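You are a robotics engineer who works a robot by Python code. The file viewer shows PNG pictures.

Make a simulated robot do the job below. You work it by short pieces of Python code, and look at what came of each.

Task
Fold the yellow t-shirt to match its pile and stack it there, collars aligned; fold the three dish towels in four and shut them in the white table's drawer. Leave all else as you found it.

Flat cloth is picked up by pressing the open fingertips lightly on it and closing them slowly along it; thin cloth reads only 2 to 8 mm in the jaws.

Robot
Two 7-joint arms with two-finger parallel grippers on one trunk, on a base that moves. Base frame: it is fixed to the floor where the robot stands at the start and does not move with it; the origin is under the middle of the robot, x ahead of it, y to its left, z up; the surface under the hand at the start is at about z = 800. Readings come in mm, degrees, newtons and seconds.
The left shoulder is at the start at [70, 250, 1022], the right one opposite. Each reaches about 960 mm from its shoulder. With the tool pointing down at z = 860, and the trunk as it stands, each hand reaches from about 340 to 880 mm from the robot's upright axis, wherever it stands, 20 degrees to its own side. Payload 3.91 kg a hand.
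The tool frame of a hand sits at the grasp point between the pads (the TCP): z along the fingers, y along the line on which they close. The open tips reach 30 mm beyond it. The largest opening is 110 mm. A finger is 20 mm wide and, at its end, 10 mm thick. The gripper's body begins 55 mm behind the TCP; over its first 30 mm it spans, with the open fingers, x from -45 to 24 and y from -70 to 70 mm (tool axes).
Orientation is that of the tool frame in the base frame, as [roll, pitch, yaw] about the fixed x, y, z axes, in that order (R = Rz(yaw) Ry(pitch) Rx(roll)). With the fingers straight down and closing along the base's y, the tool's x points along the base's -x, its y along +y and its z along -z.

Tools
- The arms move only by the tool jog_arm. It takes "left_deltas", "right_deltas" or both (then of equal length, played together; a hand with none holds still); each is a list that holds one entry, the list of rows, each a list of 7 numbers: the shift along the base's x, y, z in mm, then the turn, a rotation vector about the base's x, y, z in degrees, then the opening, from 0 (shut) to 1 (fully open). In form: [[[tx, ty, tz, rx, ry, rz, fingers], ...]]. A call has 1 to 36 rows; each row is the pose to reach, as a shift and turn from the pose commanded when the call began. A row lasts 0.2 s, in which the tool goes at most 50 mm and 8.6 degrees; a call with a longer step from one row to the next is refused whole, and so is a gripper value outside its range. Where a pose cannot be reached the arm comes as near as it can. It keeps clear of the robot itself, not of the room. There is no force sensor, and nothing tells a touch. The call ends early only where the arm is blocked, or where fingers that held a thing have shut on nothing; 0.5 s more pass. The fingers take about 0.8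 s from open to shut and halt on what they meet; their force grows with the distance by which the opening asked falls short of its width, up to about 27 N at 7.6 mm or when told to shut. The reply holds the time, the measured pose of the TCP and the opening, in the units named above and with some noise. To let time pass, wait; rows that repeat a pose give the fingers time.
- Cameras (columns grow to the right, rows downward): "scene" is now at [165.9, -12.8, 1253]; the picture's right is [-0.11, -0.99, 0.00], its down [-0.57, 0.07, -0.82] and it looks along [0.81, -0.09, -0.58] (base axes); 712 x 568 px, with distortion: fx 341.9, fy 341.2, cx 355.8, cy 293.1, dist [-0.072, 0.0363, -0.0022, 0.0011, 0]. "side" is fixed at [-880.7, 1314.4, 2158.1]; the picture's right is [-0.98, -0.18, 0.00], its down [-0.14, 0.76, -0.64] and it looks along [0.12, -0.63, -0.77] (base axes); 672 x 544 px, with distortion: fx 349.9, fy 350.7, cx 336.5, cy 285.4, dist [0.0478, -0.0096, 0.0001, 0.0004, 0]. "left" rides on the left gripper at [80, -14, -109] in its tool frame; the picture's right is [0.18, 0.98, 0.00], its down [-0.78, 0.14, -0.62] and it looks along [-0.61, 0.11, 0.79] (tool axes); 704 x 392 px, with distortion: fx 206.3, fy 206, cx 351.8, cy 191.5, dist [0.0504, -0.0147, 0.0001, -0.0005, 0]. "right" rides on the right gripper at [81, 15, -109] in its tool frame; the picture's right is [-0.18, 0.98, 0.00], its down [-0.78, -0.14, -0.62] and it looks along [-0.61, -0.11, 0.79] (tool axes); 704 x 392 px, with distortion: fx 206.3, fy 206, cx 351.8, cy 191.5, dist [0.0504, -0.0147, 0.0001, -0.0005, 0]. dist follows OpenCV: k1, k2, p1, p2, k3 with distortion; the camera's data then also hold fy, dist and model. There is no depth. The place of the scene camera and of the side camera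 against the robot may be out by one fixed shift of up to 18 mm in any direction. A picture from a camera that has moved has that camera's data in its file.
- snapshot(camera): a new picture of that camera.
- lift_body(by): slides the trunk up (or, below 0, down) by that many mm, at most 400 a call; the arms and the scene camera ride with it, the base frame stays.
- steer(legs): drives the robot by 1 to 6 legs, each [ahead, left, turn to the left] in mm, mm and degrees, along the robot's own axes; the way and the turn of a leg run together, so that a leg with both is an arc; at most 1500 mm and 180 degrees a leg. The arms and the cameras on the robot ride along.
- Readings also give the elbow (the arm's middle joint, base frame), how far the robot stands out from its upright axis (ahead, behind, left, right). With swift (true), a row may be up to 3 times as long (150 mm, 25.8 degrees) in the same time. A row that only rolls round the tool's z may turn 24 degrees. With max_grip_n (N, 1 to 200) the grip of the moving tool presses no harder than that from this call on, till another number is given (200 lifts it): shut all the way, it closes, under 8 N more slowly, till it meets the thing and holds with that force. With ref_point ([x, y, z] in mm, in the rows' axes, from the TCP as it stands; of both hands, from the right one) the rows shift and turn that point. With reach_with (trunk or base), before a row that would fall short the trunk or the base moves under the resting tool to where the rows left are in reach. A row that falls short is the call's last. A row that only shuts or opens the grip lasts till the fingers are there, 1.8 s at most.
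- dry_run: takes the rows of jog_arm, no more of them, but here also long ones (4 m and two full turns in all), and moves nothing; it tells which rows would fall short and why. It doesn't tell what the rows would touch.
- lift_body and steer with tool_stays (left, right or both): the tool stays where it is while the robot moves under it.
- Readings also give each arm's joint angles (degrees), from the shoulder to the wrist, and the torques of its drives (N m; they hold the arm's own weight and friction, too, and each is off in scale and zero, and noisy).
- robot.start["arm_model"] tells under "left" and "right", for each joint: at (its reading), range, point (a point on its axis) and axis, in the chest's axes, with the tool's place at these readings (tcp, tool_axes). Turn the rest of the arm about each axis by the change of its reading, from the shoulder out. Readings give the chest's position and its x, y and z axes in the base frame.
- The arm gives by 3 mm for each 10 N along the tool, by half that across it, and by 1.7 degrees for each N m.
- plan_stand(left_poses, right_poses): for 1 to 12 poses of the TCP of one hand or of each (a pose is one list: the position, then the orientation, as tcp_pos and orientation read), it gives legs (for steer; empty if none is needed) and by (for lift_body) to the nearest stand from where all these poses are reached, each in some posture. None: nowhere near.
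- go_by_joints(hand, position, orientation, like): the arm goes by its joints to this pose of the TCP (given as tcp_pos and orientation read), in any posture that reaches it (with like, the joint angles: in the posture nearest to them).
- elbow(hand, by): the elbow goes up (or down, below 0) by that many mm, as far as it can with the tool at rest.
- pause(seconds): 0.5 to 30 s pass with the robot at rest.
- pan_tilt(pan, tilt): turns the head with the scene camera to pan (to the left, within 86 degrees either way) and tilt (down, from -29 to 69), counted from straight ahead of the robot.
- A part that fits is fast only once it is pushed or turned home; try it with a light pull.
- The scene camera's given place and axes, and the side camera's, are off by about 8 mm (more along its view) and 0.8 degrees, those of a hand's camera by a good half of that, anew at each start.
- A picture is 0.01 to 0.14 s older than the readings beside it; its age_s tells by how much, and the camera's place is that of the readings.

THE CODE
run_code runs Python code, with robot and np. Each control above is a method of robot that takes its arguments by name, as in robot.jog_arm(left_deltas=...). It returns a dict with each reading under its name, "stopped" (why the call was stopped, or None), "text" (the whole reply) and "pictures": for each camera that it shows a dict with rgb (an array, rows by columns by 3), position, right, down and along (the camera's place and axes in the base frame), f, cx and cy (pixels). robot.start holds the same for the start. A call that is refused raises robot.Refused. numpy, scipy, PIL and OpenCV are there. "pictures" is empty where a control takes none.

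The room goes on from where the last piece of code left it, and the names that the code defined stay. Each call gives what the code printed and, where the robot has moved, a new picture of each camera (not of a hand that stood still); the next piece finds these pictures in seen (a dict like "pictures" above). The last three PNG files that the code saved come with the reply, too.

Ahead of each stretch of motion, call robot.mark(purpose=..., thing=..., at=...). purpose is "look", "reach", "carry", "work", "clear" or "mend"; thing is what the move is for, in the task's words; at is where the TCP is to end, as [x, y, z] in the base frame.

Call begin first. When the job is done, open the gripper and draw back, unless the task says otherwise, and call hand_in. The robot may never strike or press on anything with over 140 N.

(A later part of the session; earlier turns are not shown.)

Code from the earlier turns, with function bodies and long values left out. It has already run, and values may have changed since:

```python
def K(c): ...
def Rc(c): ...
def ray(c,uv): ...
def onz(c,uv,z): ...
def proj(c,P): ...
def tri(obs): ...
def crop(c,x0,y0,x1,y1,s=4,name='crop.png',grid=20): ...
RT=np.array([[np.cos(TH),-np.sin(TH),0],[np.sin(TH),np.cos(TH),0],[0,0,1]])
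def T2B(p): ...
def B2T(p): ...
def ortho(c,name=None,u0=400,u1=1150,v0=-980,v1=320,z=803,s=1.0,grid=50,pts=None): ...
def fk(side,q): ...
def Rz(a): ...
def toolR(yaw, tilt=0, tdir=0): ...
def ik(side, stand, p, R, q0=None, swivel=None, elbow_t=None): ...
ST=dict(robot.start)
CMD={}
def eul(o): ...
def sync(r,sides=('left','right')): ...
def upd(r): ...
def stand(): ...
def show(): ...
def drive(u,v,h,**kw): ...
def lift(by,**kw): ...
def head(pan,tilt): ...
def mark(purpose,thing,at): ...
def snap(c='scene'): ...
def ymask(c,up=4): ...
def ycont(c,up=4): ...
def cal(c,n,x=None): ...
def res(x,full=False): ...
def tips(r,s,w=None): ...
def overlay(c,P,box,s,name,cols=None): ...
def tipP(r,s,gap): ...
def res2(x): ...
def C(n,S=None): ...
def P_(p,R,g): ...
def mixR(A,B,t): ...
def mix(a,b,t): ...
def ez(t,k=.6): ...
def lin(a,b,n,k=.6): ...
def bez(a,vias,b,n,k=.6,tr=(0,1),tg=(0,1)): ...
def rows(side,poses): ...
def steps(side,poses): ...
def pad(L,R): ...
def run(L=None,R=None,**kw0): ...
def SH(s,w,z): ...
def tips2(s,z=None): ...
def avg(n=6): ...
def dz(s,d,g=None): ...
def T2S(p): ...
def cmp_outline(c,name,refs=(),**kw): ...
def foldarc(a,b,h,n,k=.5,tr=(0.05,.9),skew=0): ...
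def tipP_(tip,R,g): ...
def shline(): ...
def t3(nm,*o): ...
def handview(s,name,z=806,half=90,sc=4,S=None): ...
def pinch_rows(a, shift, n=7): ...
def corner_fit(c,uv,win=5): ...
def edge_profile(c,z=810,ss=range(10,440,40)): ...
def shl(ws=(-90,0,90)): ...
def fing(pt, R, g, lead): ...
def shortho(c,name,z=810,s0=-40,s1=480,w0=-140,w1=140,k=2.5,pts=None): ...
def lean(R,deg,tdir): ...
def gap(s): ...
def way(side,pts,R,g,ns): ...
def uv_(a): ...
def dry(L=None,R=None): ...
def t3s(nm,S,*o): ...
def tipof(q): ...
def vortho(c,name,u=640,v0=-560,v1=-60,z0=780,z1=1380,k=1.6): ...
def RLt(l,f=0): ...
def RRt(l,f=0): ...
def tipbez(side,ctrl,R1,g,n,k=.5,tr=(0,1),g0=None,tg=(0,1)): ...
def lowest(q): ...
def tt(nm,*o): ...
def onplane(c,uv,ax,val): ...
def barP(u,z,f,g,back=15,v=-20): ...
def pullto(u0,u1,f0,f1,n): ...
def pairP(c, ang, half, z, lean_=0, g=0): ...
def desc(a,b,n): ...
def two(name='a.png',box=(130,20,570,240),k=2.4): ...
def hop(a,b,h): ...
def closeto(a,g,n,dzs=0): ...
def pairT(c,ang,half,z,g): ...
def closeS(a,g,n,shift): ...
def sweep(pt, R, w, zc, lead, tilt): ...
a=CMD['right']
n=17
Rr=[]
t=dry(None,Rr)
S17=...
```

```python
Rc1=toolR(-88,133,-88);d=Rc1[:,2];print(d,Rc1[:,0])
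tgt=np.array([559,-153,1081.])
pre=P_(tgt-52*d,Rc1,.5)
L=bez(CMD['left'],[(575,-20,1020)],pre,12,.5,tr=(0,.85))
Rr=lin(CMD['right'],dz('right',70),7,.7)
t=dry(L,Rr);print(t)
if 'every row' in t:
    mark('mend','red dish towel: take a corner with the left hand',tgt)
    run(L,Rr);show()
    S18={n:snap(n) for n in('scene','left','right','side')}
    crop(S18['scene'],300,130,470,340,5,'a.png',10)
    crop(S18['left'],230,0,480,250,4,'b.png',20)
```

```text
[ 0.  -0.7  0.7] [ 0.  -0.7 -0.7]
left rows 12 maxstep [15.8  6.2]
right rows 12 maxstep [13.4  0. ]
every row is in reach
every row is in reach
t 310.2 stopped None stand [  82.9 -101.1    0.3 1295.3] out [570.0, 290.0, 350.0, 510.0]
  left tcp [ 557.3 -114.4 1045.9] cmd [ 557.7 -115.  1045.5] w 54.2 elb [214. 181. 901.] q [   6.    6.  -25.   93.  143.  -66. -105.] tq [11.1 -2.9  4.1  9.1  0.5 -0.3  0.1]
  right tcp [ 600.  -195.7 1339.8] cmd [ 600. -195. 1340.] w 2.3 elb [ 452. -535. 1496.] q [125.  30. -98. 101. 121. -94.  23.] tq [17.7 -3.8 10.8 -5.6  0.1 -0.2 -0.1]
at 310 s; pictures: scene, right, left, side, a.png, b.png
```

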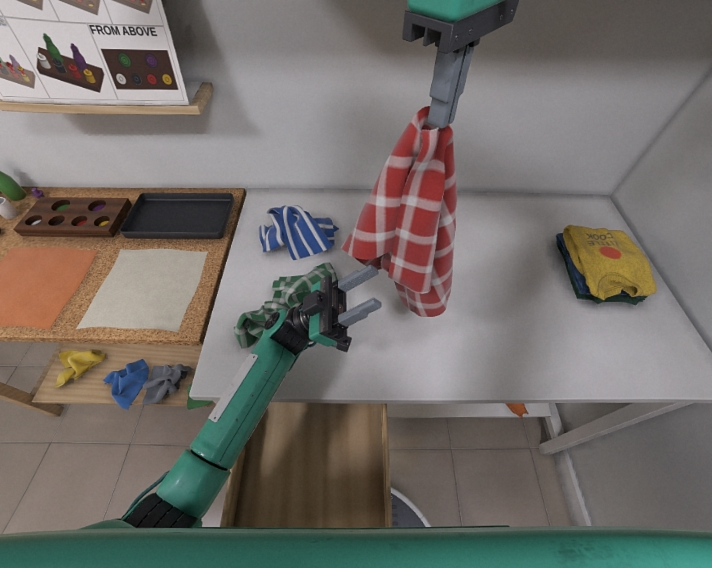

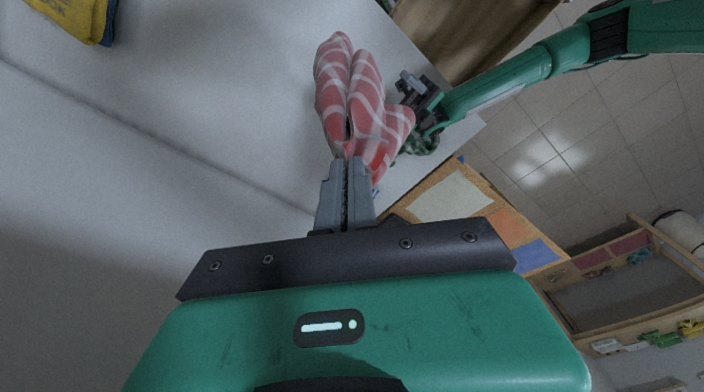

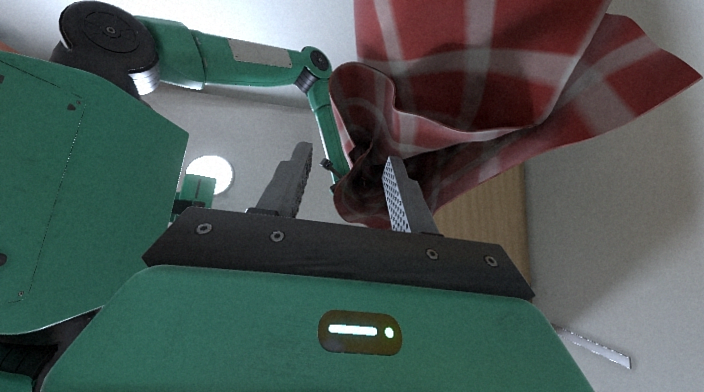

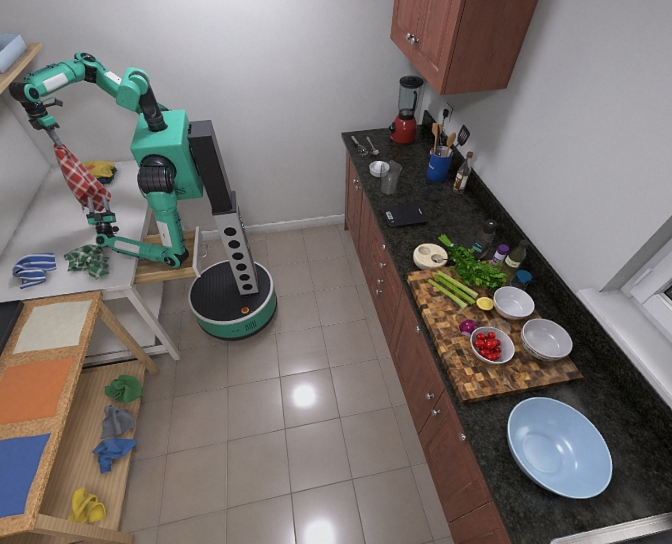

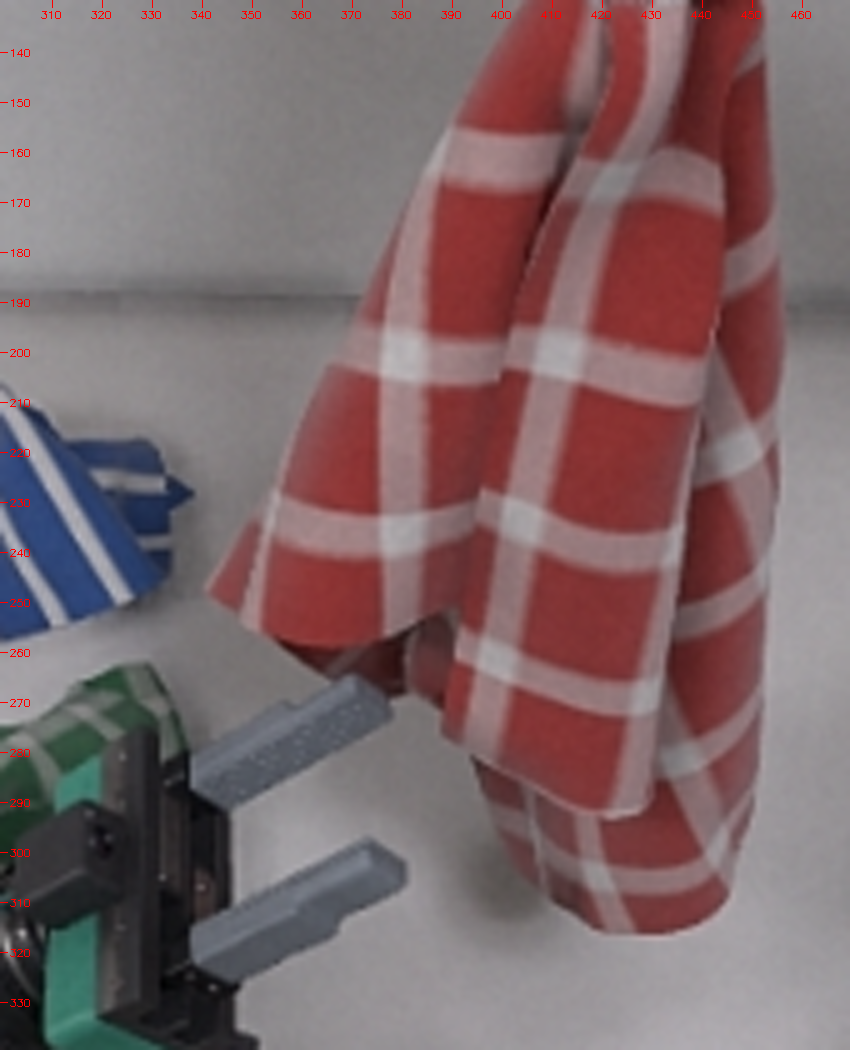

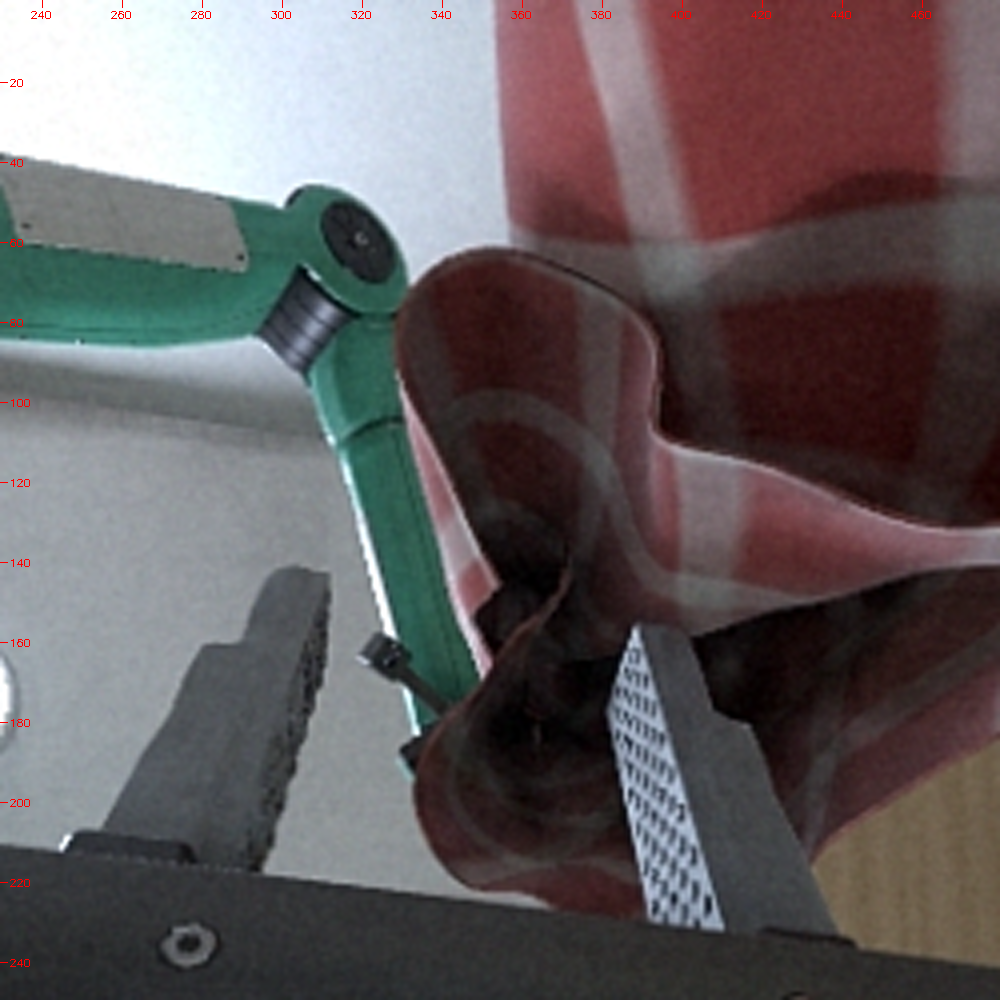

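```python
def tool(side,P):
    R=RT.T@eul(ST[side+'_orientation']);return (R.T@(np.array(P)-B2T(ST[side+'_tcp_pos']))).round(1)
c=t3s('corner',S18,('scene',(388,277)),('left',(354.5,146)))
l=t3s('lobe',S18,('scene',(420,293)),('left',(329,84)))
e=t3s('st',S18,('scene',(396,282)),('left',(346,127)))
print(tool('left',c),tool('left',e),tool('left',l))
ftip=t3s('near fingertip',S18,('scene',(381,305)),('left',(305,141)))
print(tool('left',ftip))
```

```text
corner [ 563.8 -153.2 1076.1] [0.1 0.2]
lobe [ 537.1 -201.4 1071.1] [0.4 0.8]
st [ 555.6 -166.3 1073. ] [0.5 1. ]
[ 4.5  5.2 49.1] [15.6 -3.6 56.4] [ 40.4 -23.2  80.3]
near fingertip [ 526.5 -142.4 1052.1] [0.2 0.3]
[ 13.9 -31.7  23.9]
at 310 s; pictures: none, as the robot has not moved
```

```python
a=CMD['left'];R=a['R']
g=P_(a['p']+R@np.array([2,-1,55]),R,.4)
L=lin(a,g,5,.6)+[P_(g['p'],R,.2),P_(g['p'],R,0)]
t=dry(L);print(t)
if 'every row' in t:
    run(L);show()
    S19={n:snap(n) for n in('scene','left')}
    crop(S19['scene'],330,200,470,340,7,'a.png',10)
    crop(S19['left'],270,40,440,230,5,'b.png',20)
```

```text
left rows 7 maxstep [14.2  0. ]
every row is in reach
every row is in reach
t 312.8 stopped None stand [  82.9 -101.1    0.3 1295.3] out [570.0, 290.0, 330.0, 510.0]
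  left tcp [ 558.2 -157.1 1081.5] cmd [ 558.1 -156.6 1081.6] w 2.0 elb [228. 159. 902.] q [   8.    3.  -28.   96.  140.  -60. -104.] tq [12.1 -5.4  3.8  9.3  0.4 -0.3  0.1]
  right tcp [ 600.  -195.9 1339.7] cmd [ 600. -195. 1340.] w 2.3 elb [ 452. -535. 1496.] q [125.  30. -98. 101. 121. -94.  23.] tq [18.4 -3.8 10.8 -5.4  0.1 -0.3 -0.1]
at 313 s; pictures: scene, left, side, a.png, b.png
```

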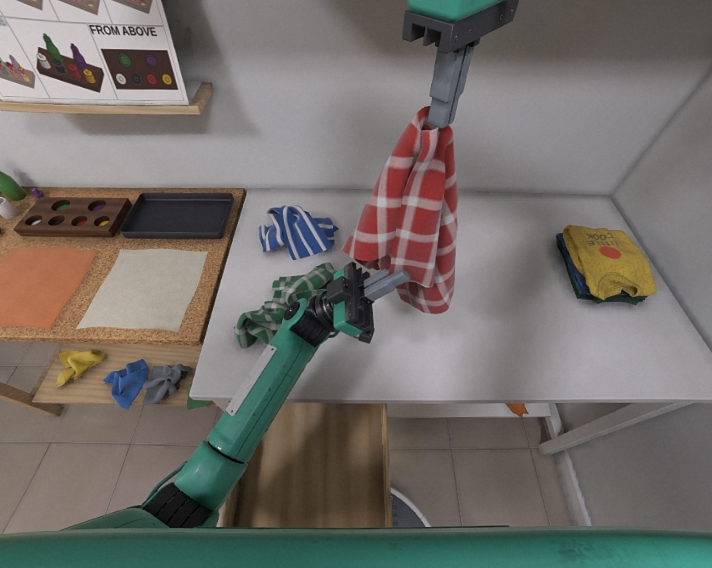

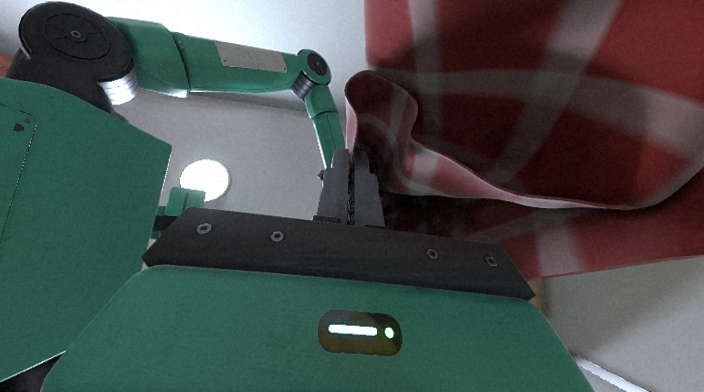

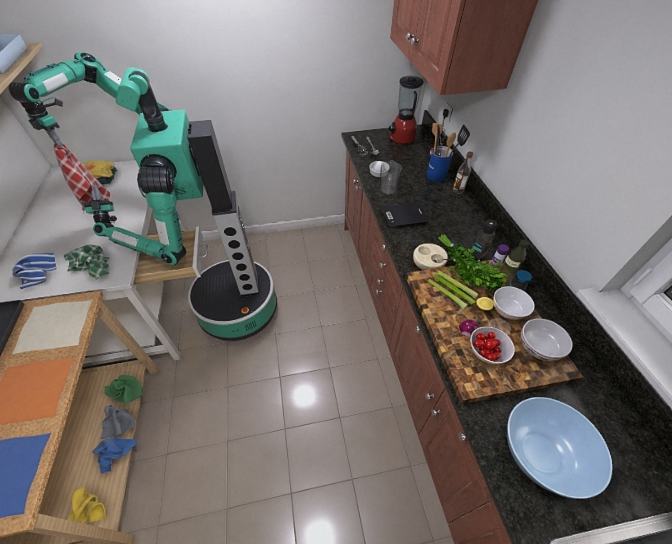

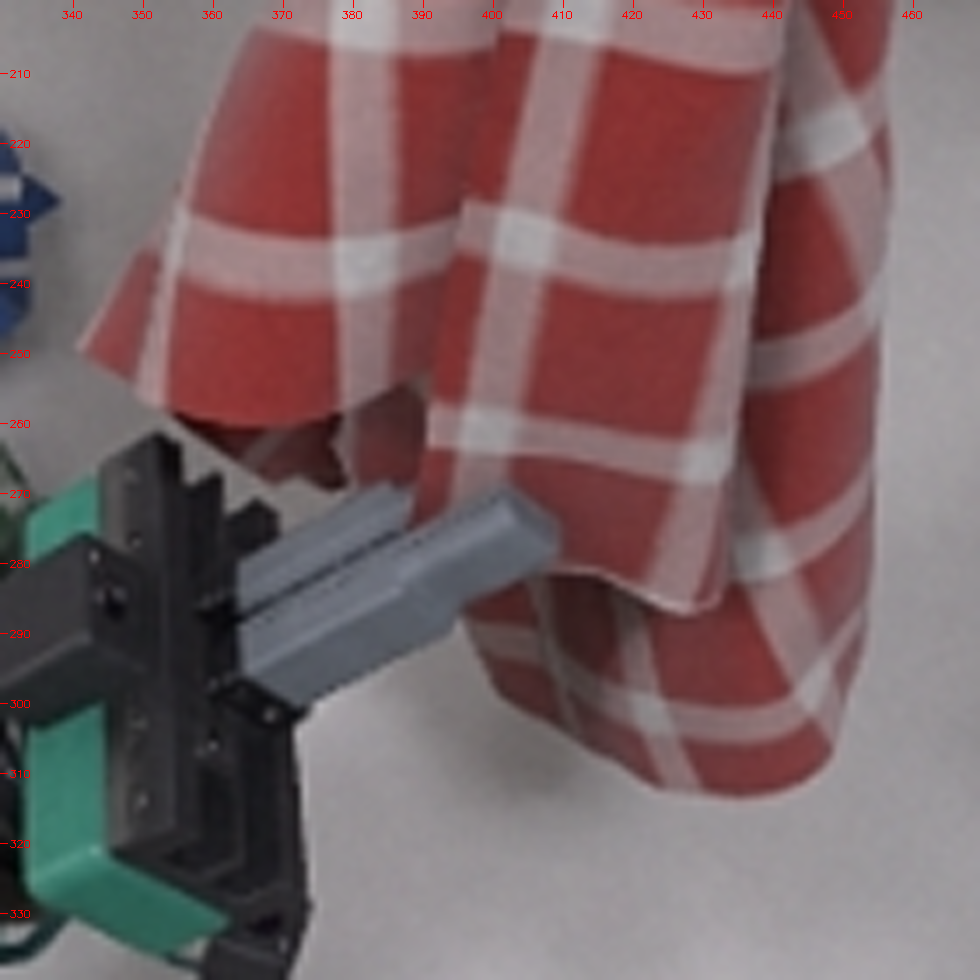

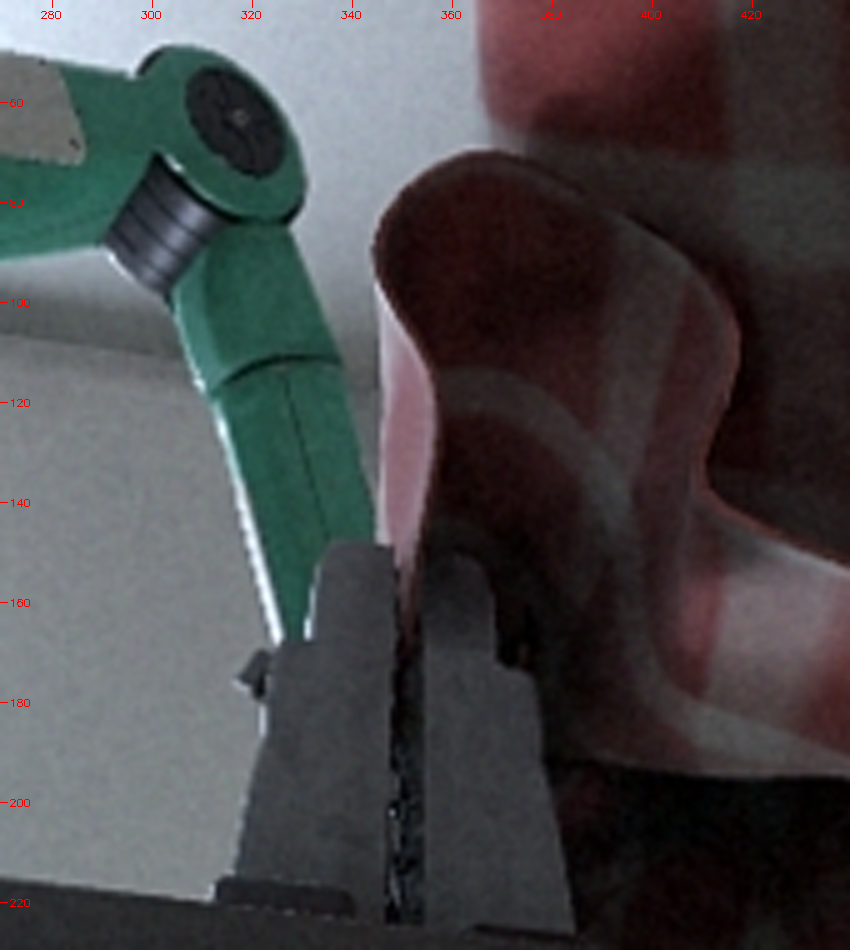

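```python
aL,aR=CMD['left'],CMD['right']
pL0,pR0=tipof(aL),tipof(aR)
n1=14;L=[];Rr=[]
RR1=lean(aR['R'],25,90)
for i in range(n1):
    t=(i+1)/n1;t=t*t*(2-t) if t<1 else 1
    pr=pR0+(np.array([612,-255,1265])-pR0)*t
    th=np.radians(5+(118-5)*t);r=207-17*np.sin(np.pi*min(1,t*1.0)/2)
    pl=pr+np.array([-42-5*t,r*np.sin(th),-r*np.cos(th)])
    L.append(tipP_(pl,toolR(-88-10*t,133-85*t,-88-10*t),0));Rr.append(tipP_(pr,mixR(aR['R'],RR1,t),0))
print(pL0,[tipof(q).round(0) for q in L[::3]],tipof(L[-1]))
topL=tipP_((560,-90,1400),toolR(-185,22,-5),0)
L2=bez(L[-1],[L[-1]['p']+[0,0,40]],topL,16,.3)
waitR=P_((640,-370,1110),toolR(115,78,115),.64)
o=P_(Rr[-1]['p']+[0,-5,3],RR1,.3)
R2=[o]+bez(o,[(630,-360,1290),(640,-390,1180)],waitR,15,.3,tg=(0,.5))
t=dry(L+L2,Rr+R2);print(t)
```

```text
[ 558.9 -178.5 1102. ] [array([ 558., -174., 1104.]), array([ 559., -131., 1114.]), array([ 561.,  -72., 1159.]), array([ 563.,  -45., 1244.]), array([ 564.,  -71., 1332.])] [ 565.   -87.2 1354.2]
left rows 30 maxstep [35.4  8.1]
right rows 30 maxstep [18.7  6.2]
every row is in reach
every row is in reach
at 313 s; pictures: scene, side
```

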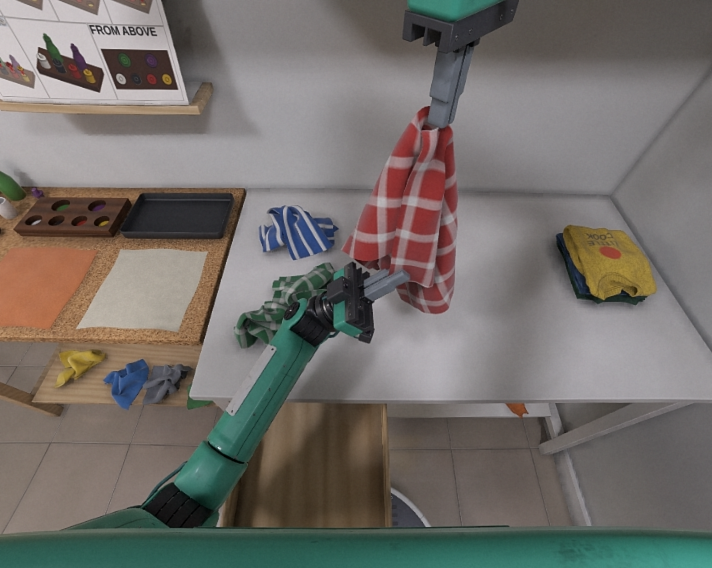

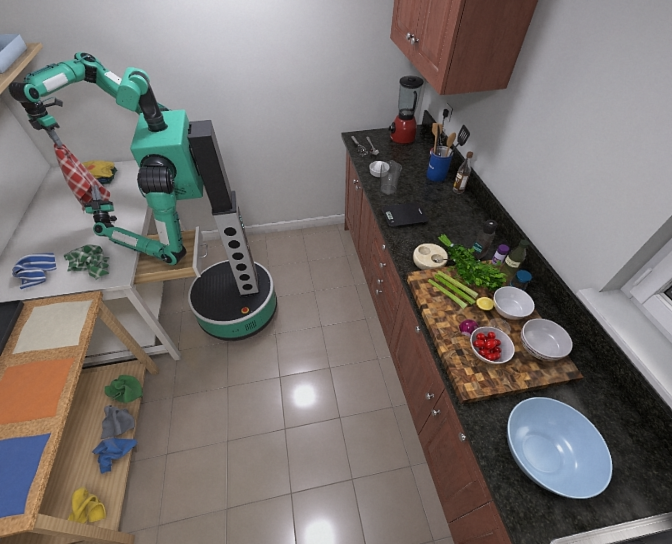

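```python
mark('mend','red dish towel: hang it from one corner',topL['p'])
run(L+L2,Rr+R2);r=robot.pause(seconds=1.0);upd(r);show()
S20={n:snap(n) for n in('scene','left','right','side')}
crop(S20['scene'],270,0,490,360,2.8,'a.png',20)
crop(S20['right'],200,0,500,250,3.5,'b.png',20)
crop(S20['left'],230,0,480,230,4,'c.png',20)
```

```text
t 321.6 stopped None stand [  82.9 -101.1    0.3 1295.7] out [680.0, 290.0, 440.0, 650.0]
  left tcp [ 547.8  -89.6 1428.2] cmd [ 548.8  -89.  1427.8] w 2.0 elb [ 466.  277. 1515.] q [ 125.   22.  -78.  106.  106. -100.  -98.] tq [18.8  0.3 10.7 -5.6 -0.6 -0.1  0.1]
  right tcp [ 640.  -370.1 1110.2] cmd [ 640. -370. 1110.] w 71.0 elb [ 371. -674. 1193.] q [ 63.  56. -70.  83. 154. -89. -96.] tq [17.8  8.2 12.   4.   1.3 -0.3 -0.1]
at 325 s; pictures: scene, right, left, side, a.png, b.png, c.png
```

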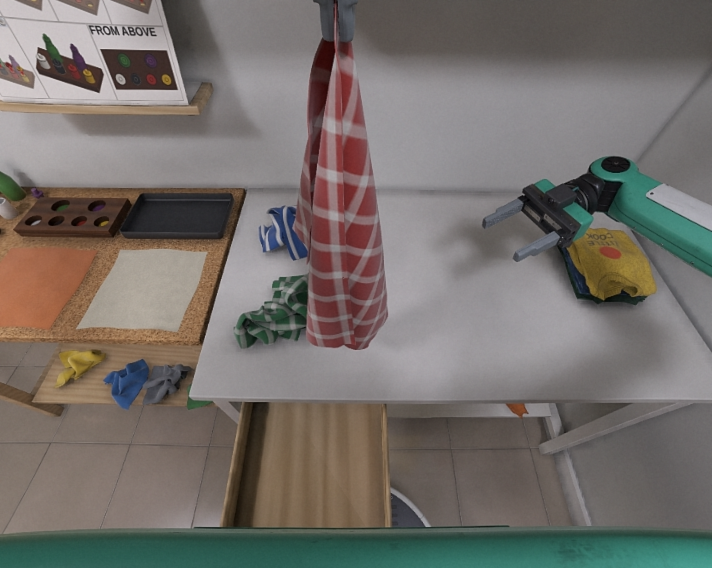

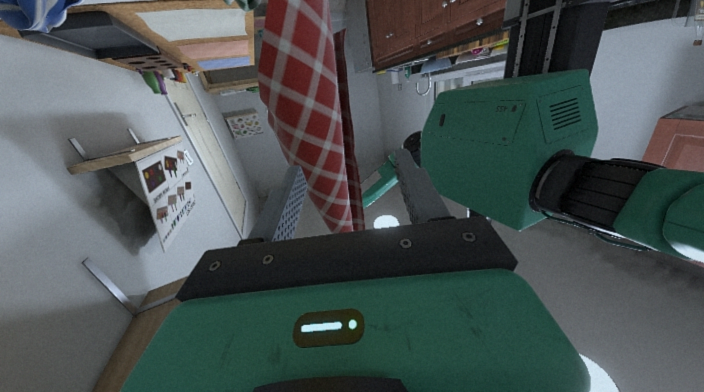

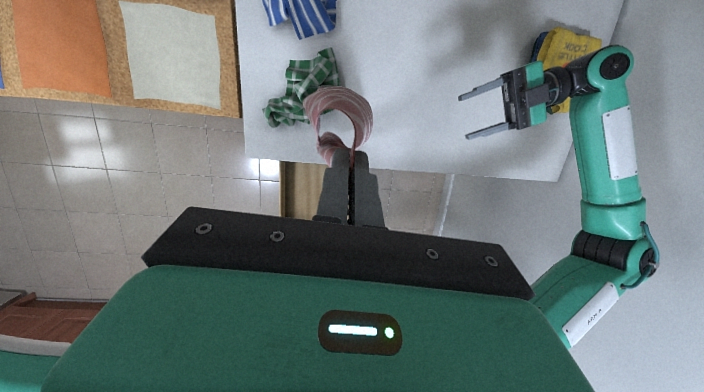

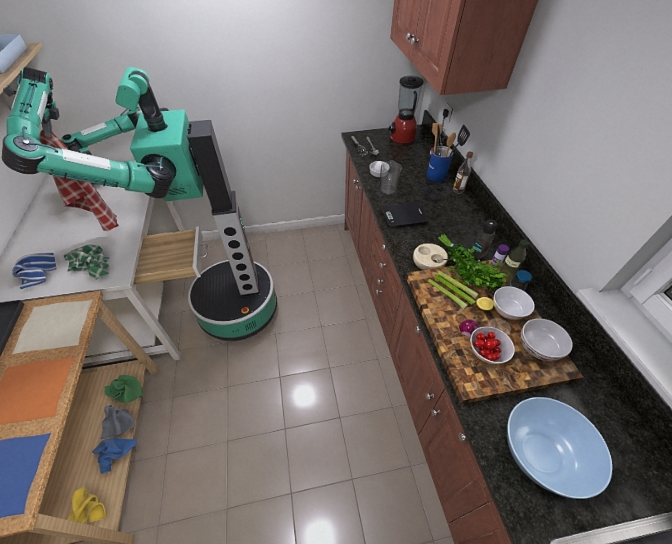

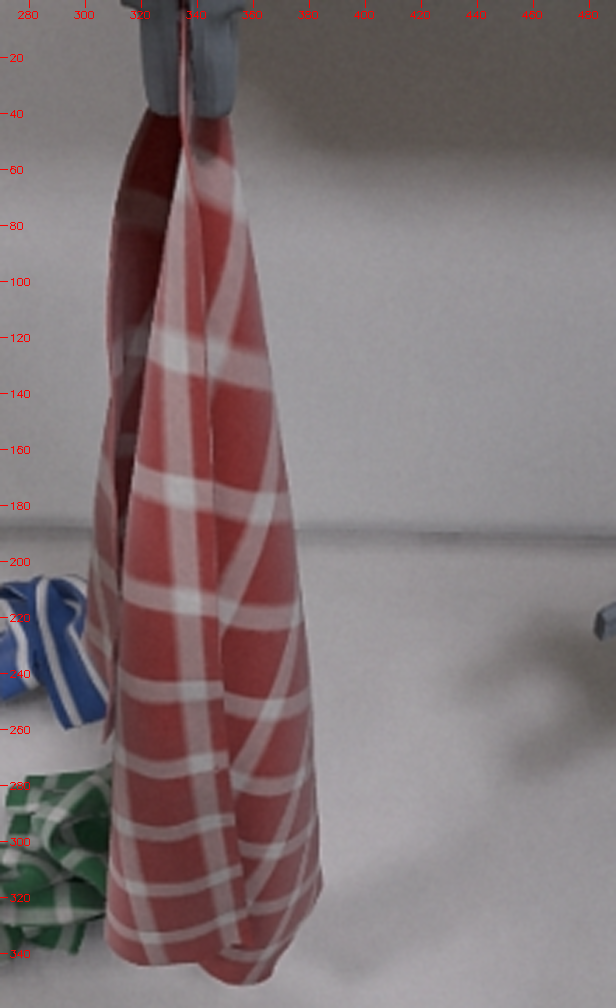

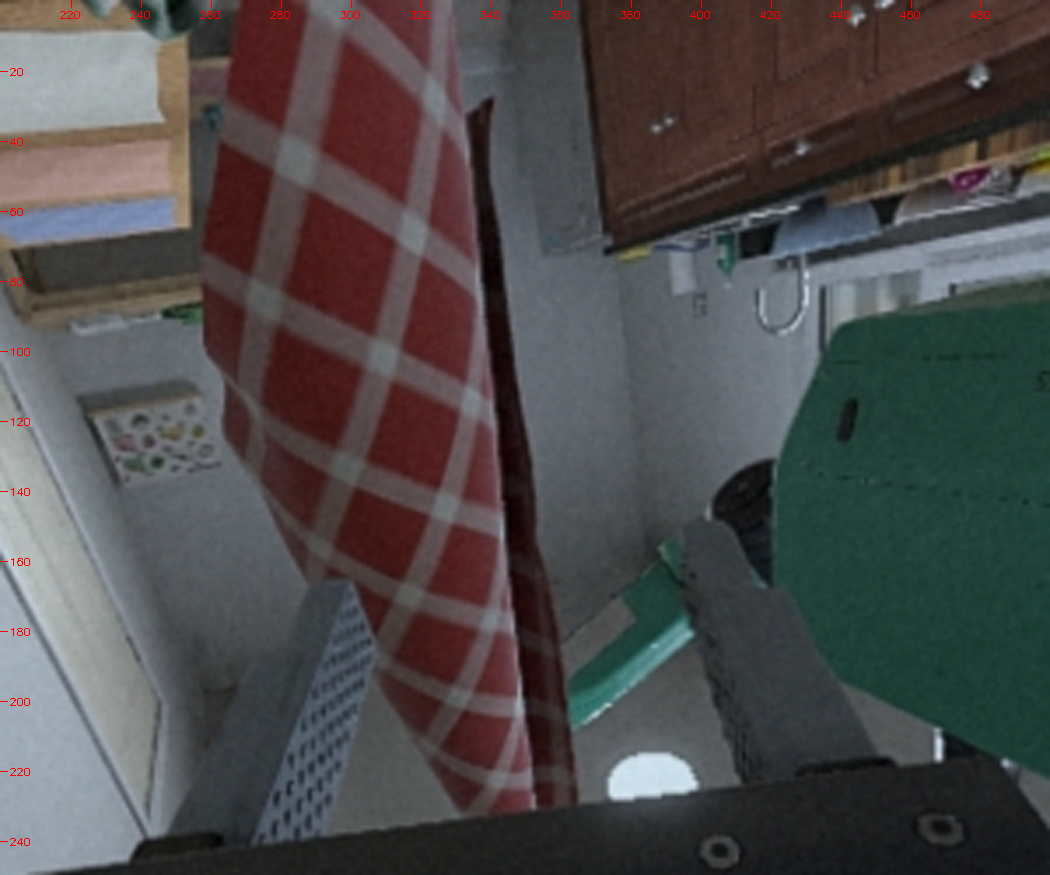

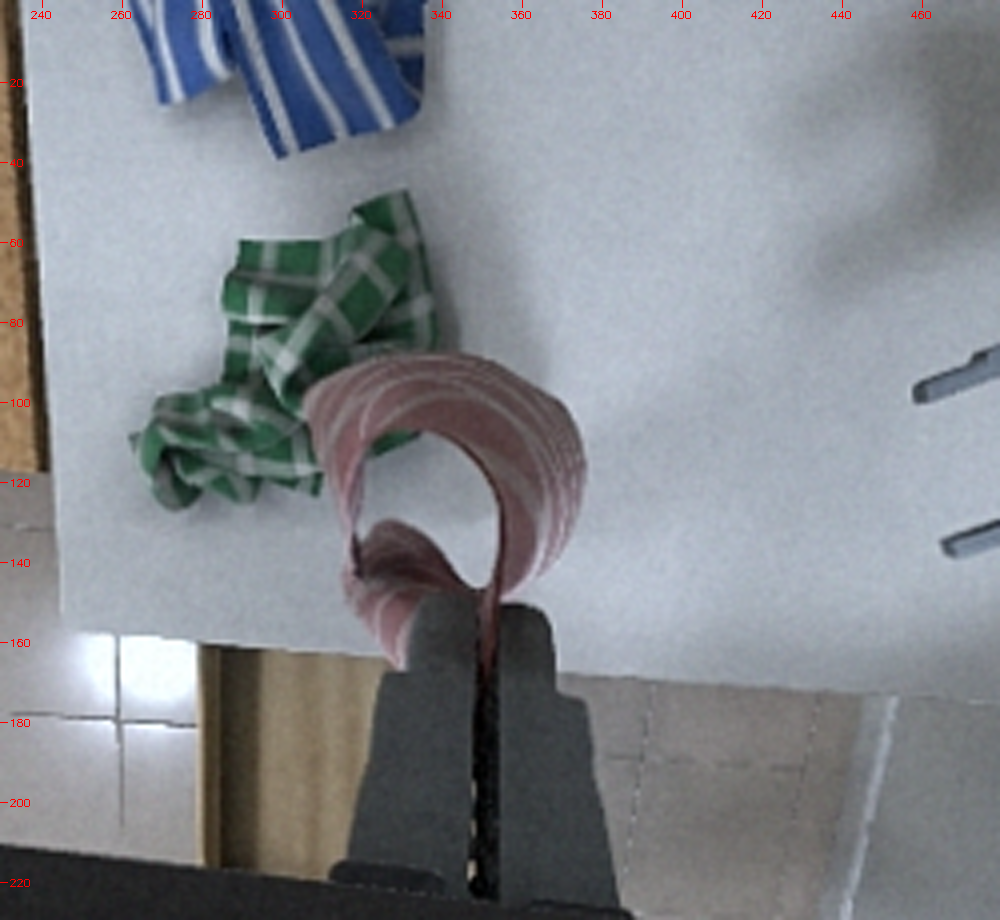

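```python
c=t3s('corner',S20,('scene',(308,265)),('left',(319,143)))
c2=t3s('long corner',S20,('scene',(357,337)),('right',(340,27)))
topL2=tipP_((575,-90,1405),toolR(-100,14,10),0)
L=tipbez('left',[(575,-90,1405)],topL2['R'],0,13,.5)
t=dry(L);print(t)
if 'every row' in t:
    mark('mend','red dish towel: turn its corner to the right hand',topL2['p'])
    run(L);r=robot.pause(seconds=1.0);upd(r);show()
    S21={n:snap(n) for n in('scene','left','right','side')}
    crop(S21['scene'],270,100,440,360,4,'a.png',20)
    crop(S21['right'],220,0,440,230,4,'b.png',20)
    crop(S21['left'],280,60,430,200,6,'c.png',20)
```

```text
corner [ 549.6  -39.6 1123. ] [3.6 2.5]
long corner [ 520.6 -106.7  958.4] [0.3 0.4]
left rows 13 maxstep [1.9 7.5]
every row is in reach
every row is in reach
t 331.2 stopped None stand [  82.9 -101.1    0.3 1294.6] out [680.0, 290.0, 420.0, 650.0]
  left tcp [ 567.4  -91.3 1434.4] cmd [ 567.9  -91.3 1434.1] w 2.0 elb [ 443.  260. 1551.] q [132.  19. -89.  96. 117. -99. -21.] tq [19.   0.8 10.4 -6.1 -0.4 -0.2  0.1]
  right tcp [ 640.  -370.1 1110.2] cmd [ 640. -370. 1110.] w 71.0 elb [ 371. -674. 1192.] q [ 63.  56. -70.  83. 154. -89. -96.] tq [17.2  7.4 11.8  4.3  1.3 -0.4 -0.2]
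at 334 s; pictures: scene, left, side, a.png, b.png, c.png
```

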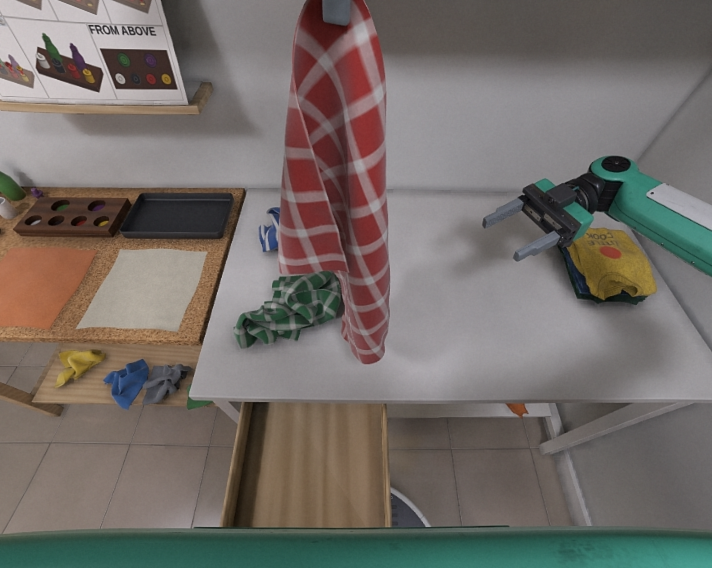

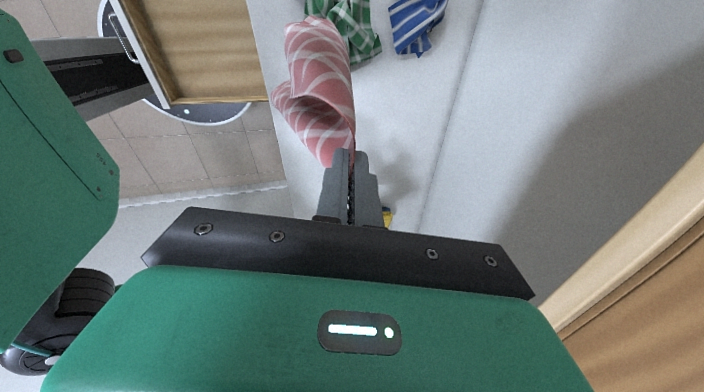

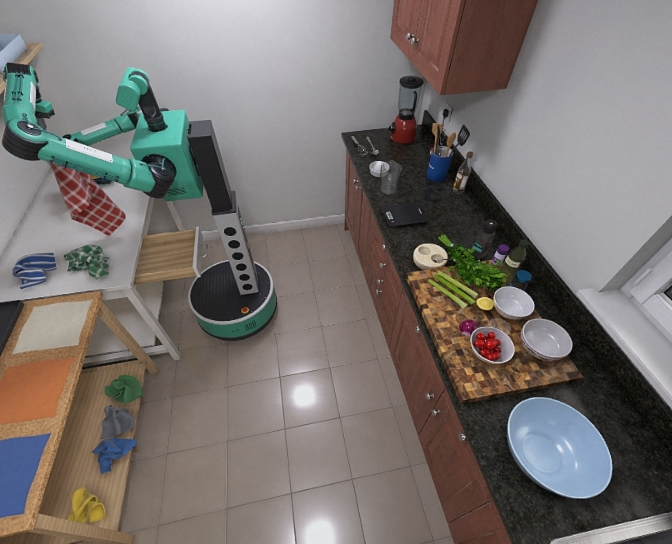

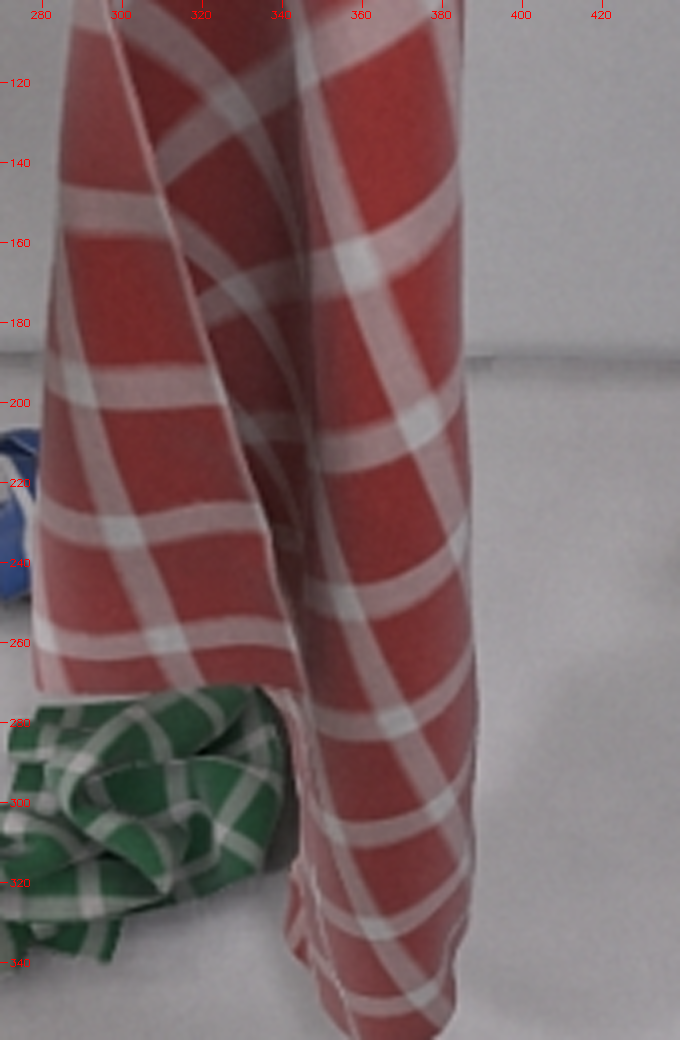

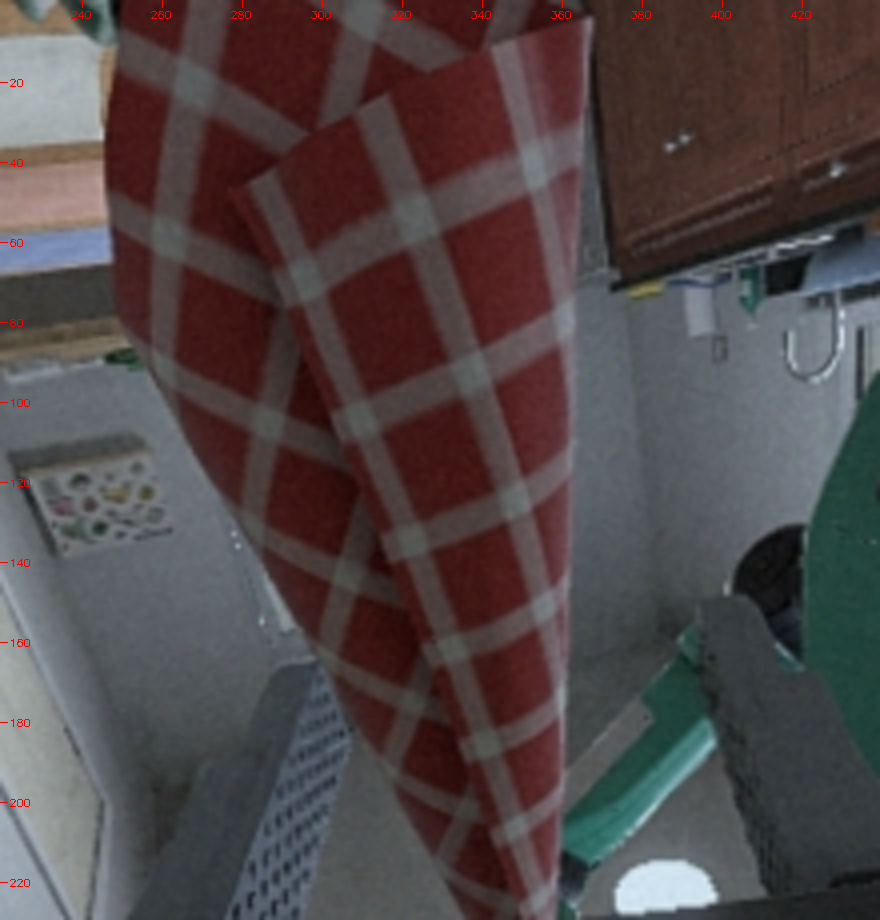

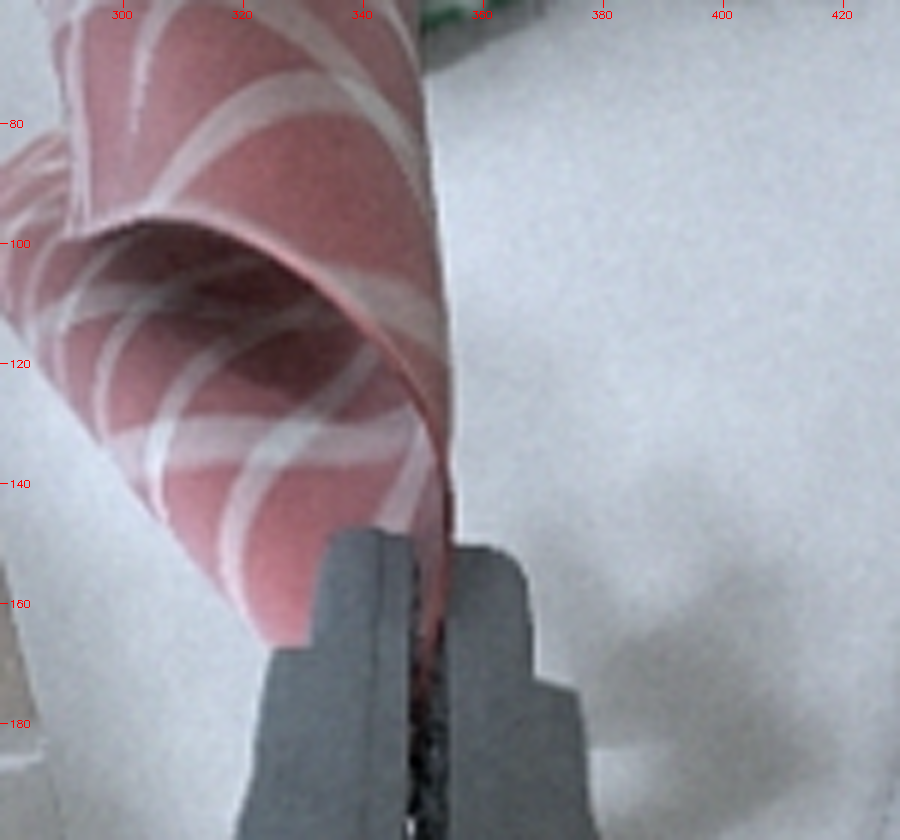

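```python
c=t3s('corner',S21,('scene',(345,271)),('left',(291,99)))
crop(S21['left'],262,10,372,130,8,'c.png',10)
crop(S21['side'],45,150,135,245,9,'b.png',10)
cs=C('scene',S21);cr=C('right',S21)
# silhouettes of the hanging fold
for z in(1250,1200,1150,1110,1060):
    for uv in [(361,200),(361,150),(362,100),(364,50)]:
        pass
for uv in [(361,200),(361,170),(361,140),(362,110),(363,80),(365,40)]:
    print('R sil',uv,[onplane(cr,uv,1,v).round(0) for v in(-110,-130)])
for uv in [(310,145),(321,185),(326,200),(335,229),(342,257),(345,271),(318,271),(280,272)]:
    print('edge',uv,[onplane(cs,uv,0,u).round(0) for u in(520,535,550)])
for uv in [(347,190),(346,230),(347,270),(388,190),(389,250),(389,290)]:
    print('lobe',uv,[onplane(cs,uv,0,u).round(0) for u in(535,550)])
```

```text
corner [ 531.4  -94.6 1135. ] [5.2 4.6]
R sil (361, 200) [array([ 538., -110., 1270.]), array([ 545., -130., 1258.])]
R sil (361, 170) [array([ 526., -110., 1200.]), array([ 534., -130., 1193.])]
R sil (361, 140) [array([ 516., -110., 1139.]), array([ 524., -130., 1134.])]
R sil (362, 110) [array([ 505., -110., 1085.]), array([ 513., -130., 1083.])]
R sil (363, 80) [array([ 495., -110., 1037.]), array([ 504., -130., 1037.])]
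R sil (365, 40) [array([ 482., -110.,  980.]), array([ 492., -130.,  983.])]
edge (310, 145) [array([ 520.,  -59., 1327.]), array([ 535.,  -57., 1318.]), array([ 550.,  -55., 1309.])]
edge (321, 185) [array([ 520.,  -66., 1283.]), array([ 535.,  -64., 1272.]), array([ 550.,  -63., 1260.])]
edge (326, 200) [array([ 520.,  -70., 1264.]), array([ 535.,  -68., 1252.]), array([ 550.,  -67., 1239.])]
edge (335, 229) [array([ 520.,  -78., 1222.]), array([ 535.,  -77., 1208.]), array([ 550.,  -76., 1193.])]
edge (342, 257) [array([ 520.,  -85., 1174.]), array([ 535.,  -84., 1156.]), array([ 550.,  -84., 1139.])]
edge (345, 271) [array([ 520.,  -88., 1145.]), array([ 535.,  -88., 1127.]), array([ 550.,  -87., 1108.])]
edge (318, 271) [array([ 520.,  -52., 1145.]), array([ 535.,  -50., 1127.]), array([ 550.,  -48., 1108.])]
edge (280, 272) [array([ 520.,   -1., 1143.]), array([ 535.,    4., 1124.]), array([ 550.,    9., 1105.])]
lobe (347, 190) [array([ 535.,  -92., 1265.]), array([ 550.,  -91., 1254.])]
lobe (346, 230) [array([ 535.,  -90., 1206.]), array([ 550.,  -90., 1191.])]
lobe (347, 270) [array([ 535.,  -91., 1129.]), array([ 550.,  -90., 1110.])]
lobe (388, 190) [array([ 535., -136., 1266.]), array([ 550., -138., 1254.])]
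lobe (389, 250) [array([ 535., -145., 1170.]), array([ 550., -148., 1154.])]
lobe (389, 290) [array([ 535., -154., 1081.]), array([ 550., -156., 1060.])]
at 334 s; pictures: c.png, b.png
```

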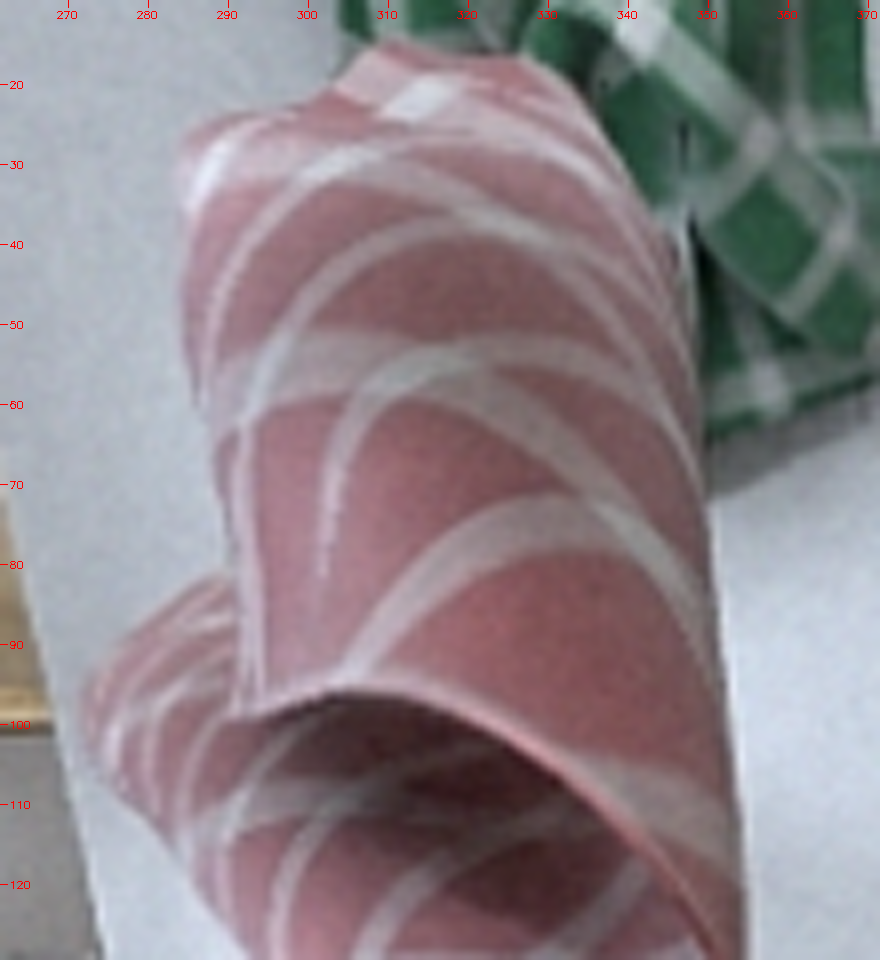

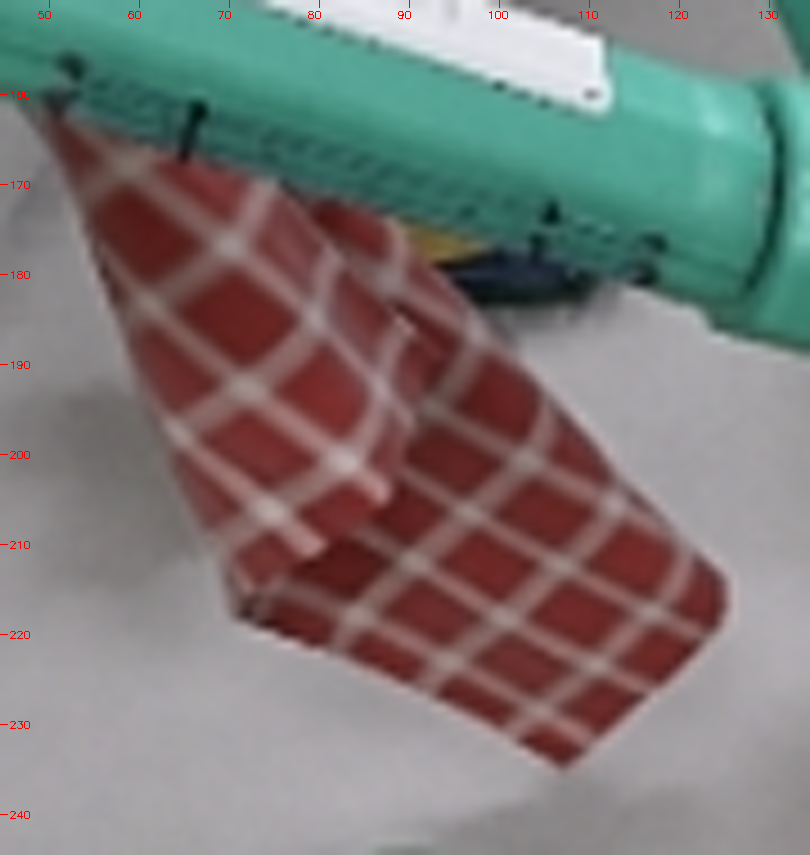

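```python
for uv in[(91,187),(92,190),(91,196)]:
    t3s('corner',S21,('scene',(345,271)),('side',uv))
t3s('stripe end',S21,('scene',(342,258)),('side',(91,187)))
t3s('edge stripe',S21,('scene',(318,271)),('side',(90.5,197)))
t3s('edge stripe2',S21,('scene',(282,272)),('side',(87.5,205)))
t3s('edge stripe2',S21,('scene',(282,272)),('left',(284,30)))
for nm,P in(('a',(535,-88,1127)),('b',(550,-87,1108))):
    print(nm,proj(C('side',S21),T2B(np.array([P]))),proj(C('left',S21),T2B(np.array([P]))))
```

```text
corner [ 521.7  -88.1 1151.7] [3.9 1.4]
corner [ 528.2  -87.9 1137.9] [1.2 0.4]
corner [ 549.6  -87.3 1108.1] [0.2 0.1]
stripe end [ 526.3  -84.3 1159.4] [2.6 0.9]
edge stripe [ 534.5  -50.1 1126.9] [0.2 0.1]
edge stripe2 [ 539.    2. 1120.] [0.3 0.1]
edge stripe2 [ 538.9   -2.7 1120.9] [3.2 3.9]
a [[ 92.1 192.3]] [[290.5  89.6]]
b [[ 90.8 196.1]] [[298.7  86.6]]
at 334 s; pictures: none, as the robot has not moved
```

```python
Rc2=toolR(86,82,86)
s1=tipP_((480,-99,1143),Rc2,.33);s2=tipP_((534,-99,1143),Rc2,.33)
Rr=bez(CMD['right'],[(500,-350,1130),(470,-220,1148)],s1,13,.4,tr=(0,.8),tg=(0,.7))+lin(s1,s2,6,.5)
t=dry(None,Rr);print(t)
if 'every row' in t:
    mark('mend','red dish towel: take the second corner',s2['p'])
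    run(None,Rr);show()
    S22={n:snap(n) for n in('scene','left','right','side')}
    crop(S22['scene'],270,180,440,340,6,'a.png',10)
    crop(S22['right'],260,20,440,230,4.6,'b.png',20)
    crop(S22['left'],230,10,380,180,6,'c.png',20)
```

```text
right rows 19 maxstep [29.1  3.2]
every row is in reach
every row is in reach
t 338.4 stopped None stand [  82.9 -101.1    0.3 1295.5] out [530.0, 290.0, 420.0, 630.0]
  left tcp [ 567.2  -91.1 1434. ] cmd [ 567.9  -91.3 1434.1] w 2.0 elb [ 444.  260. 1551.] q [132.  19. -89.  96. 117. -98. -21.] tq [19.4  1.  10.5 -6.  -0.4 -0.2  0.1]
  right tcp [ 531.6 -128.5 1147.4] cmd [ 531.9 -128.6 1147.2] w 36.7 elb [ 385. -663. 1188.] q [ 64.  54. -82. 127. 133. -15. -64.] tq [14.3  3.4 10.9  5.4  0.5  0.2 -0.1]
at 341 s; pictures: scene, right, side, a.png, b.png, c.png
```

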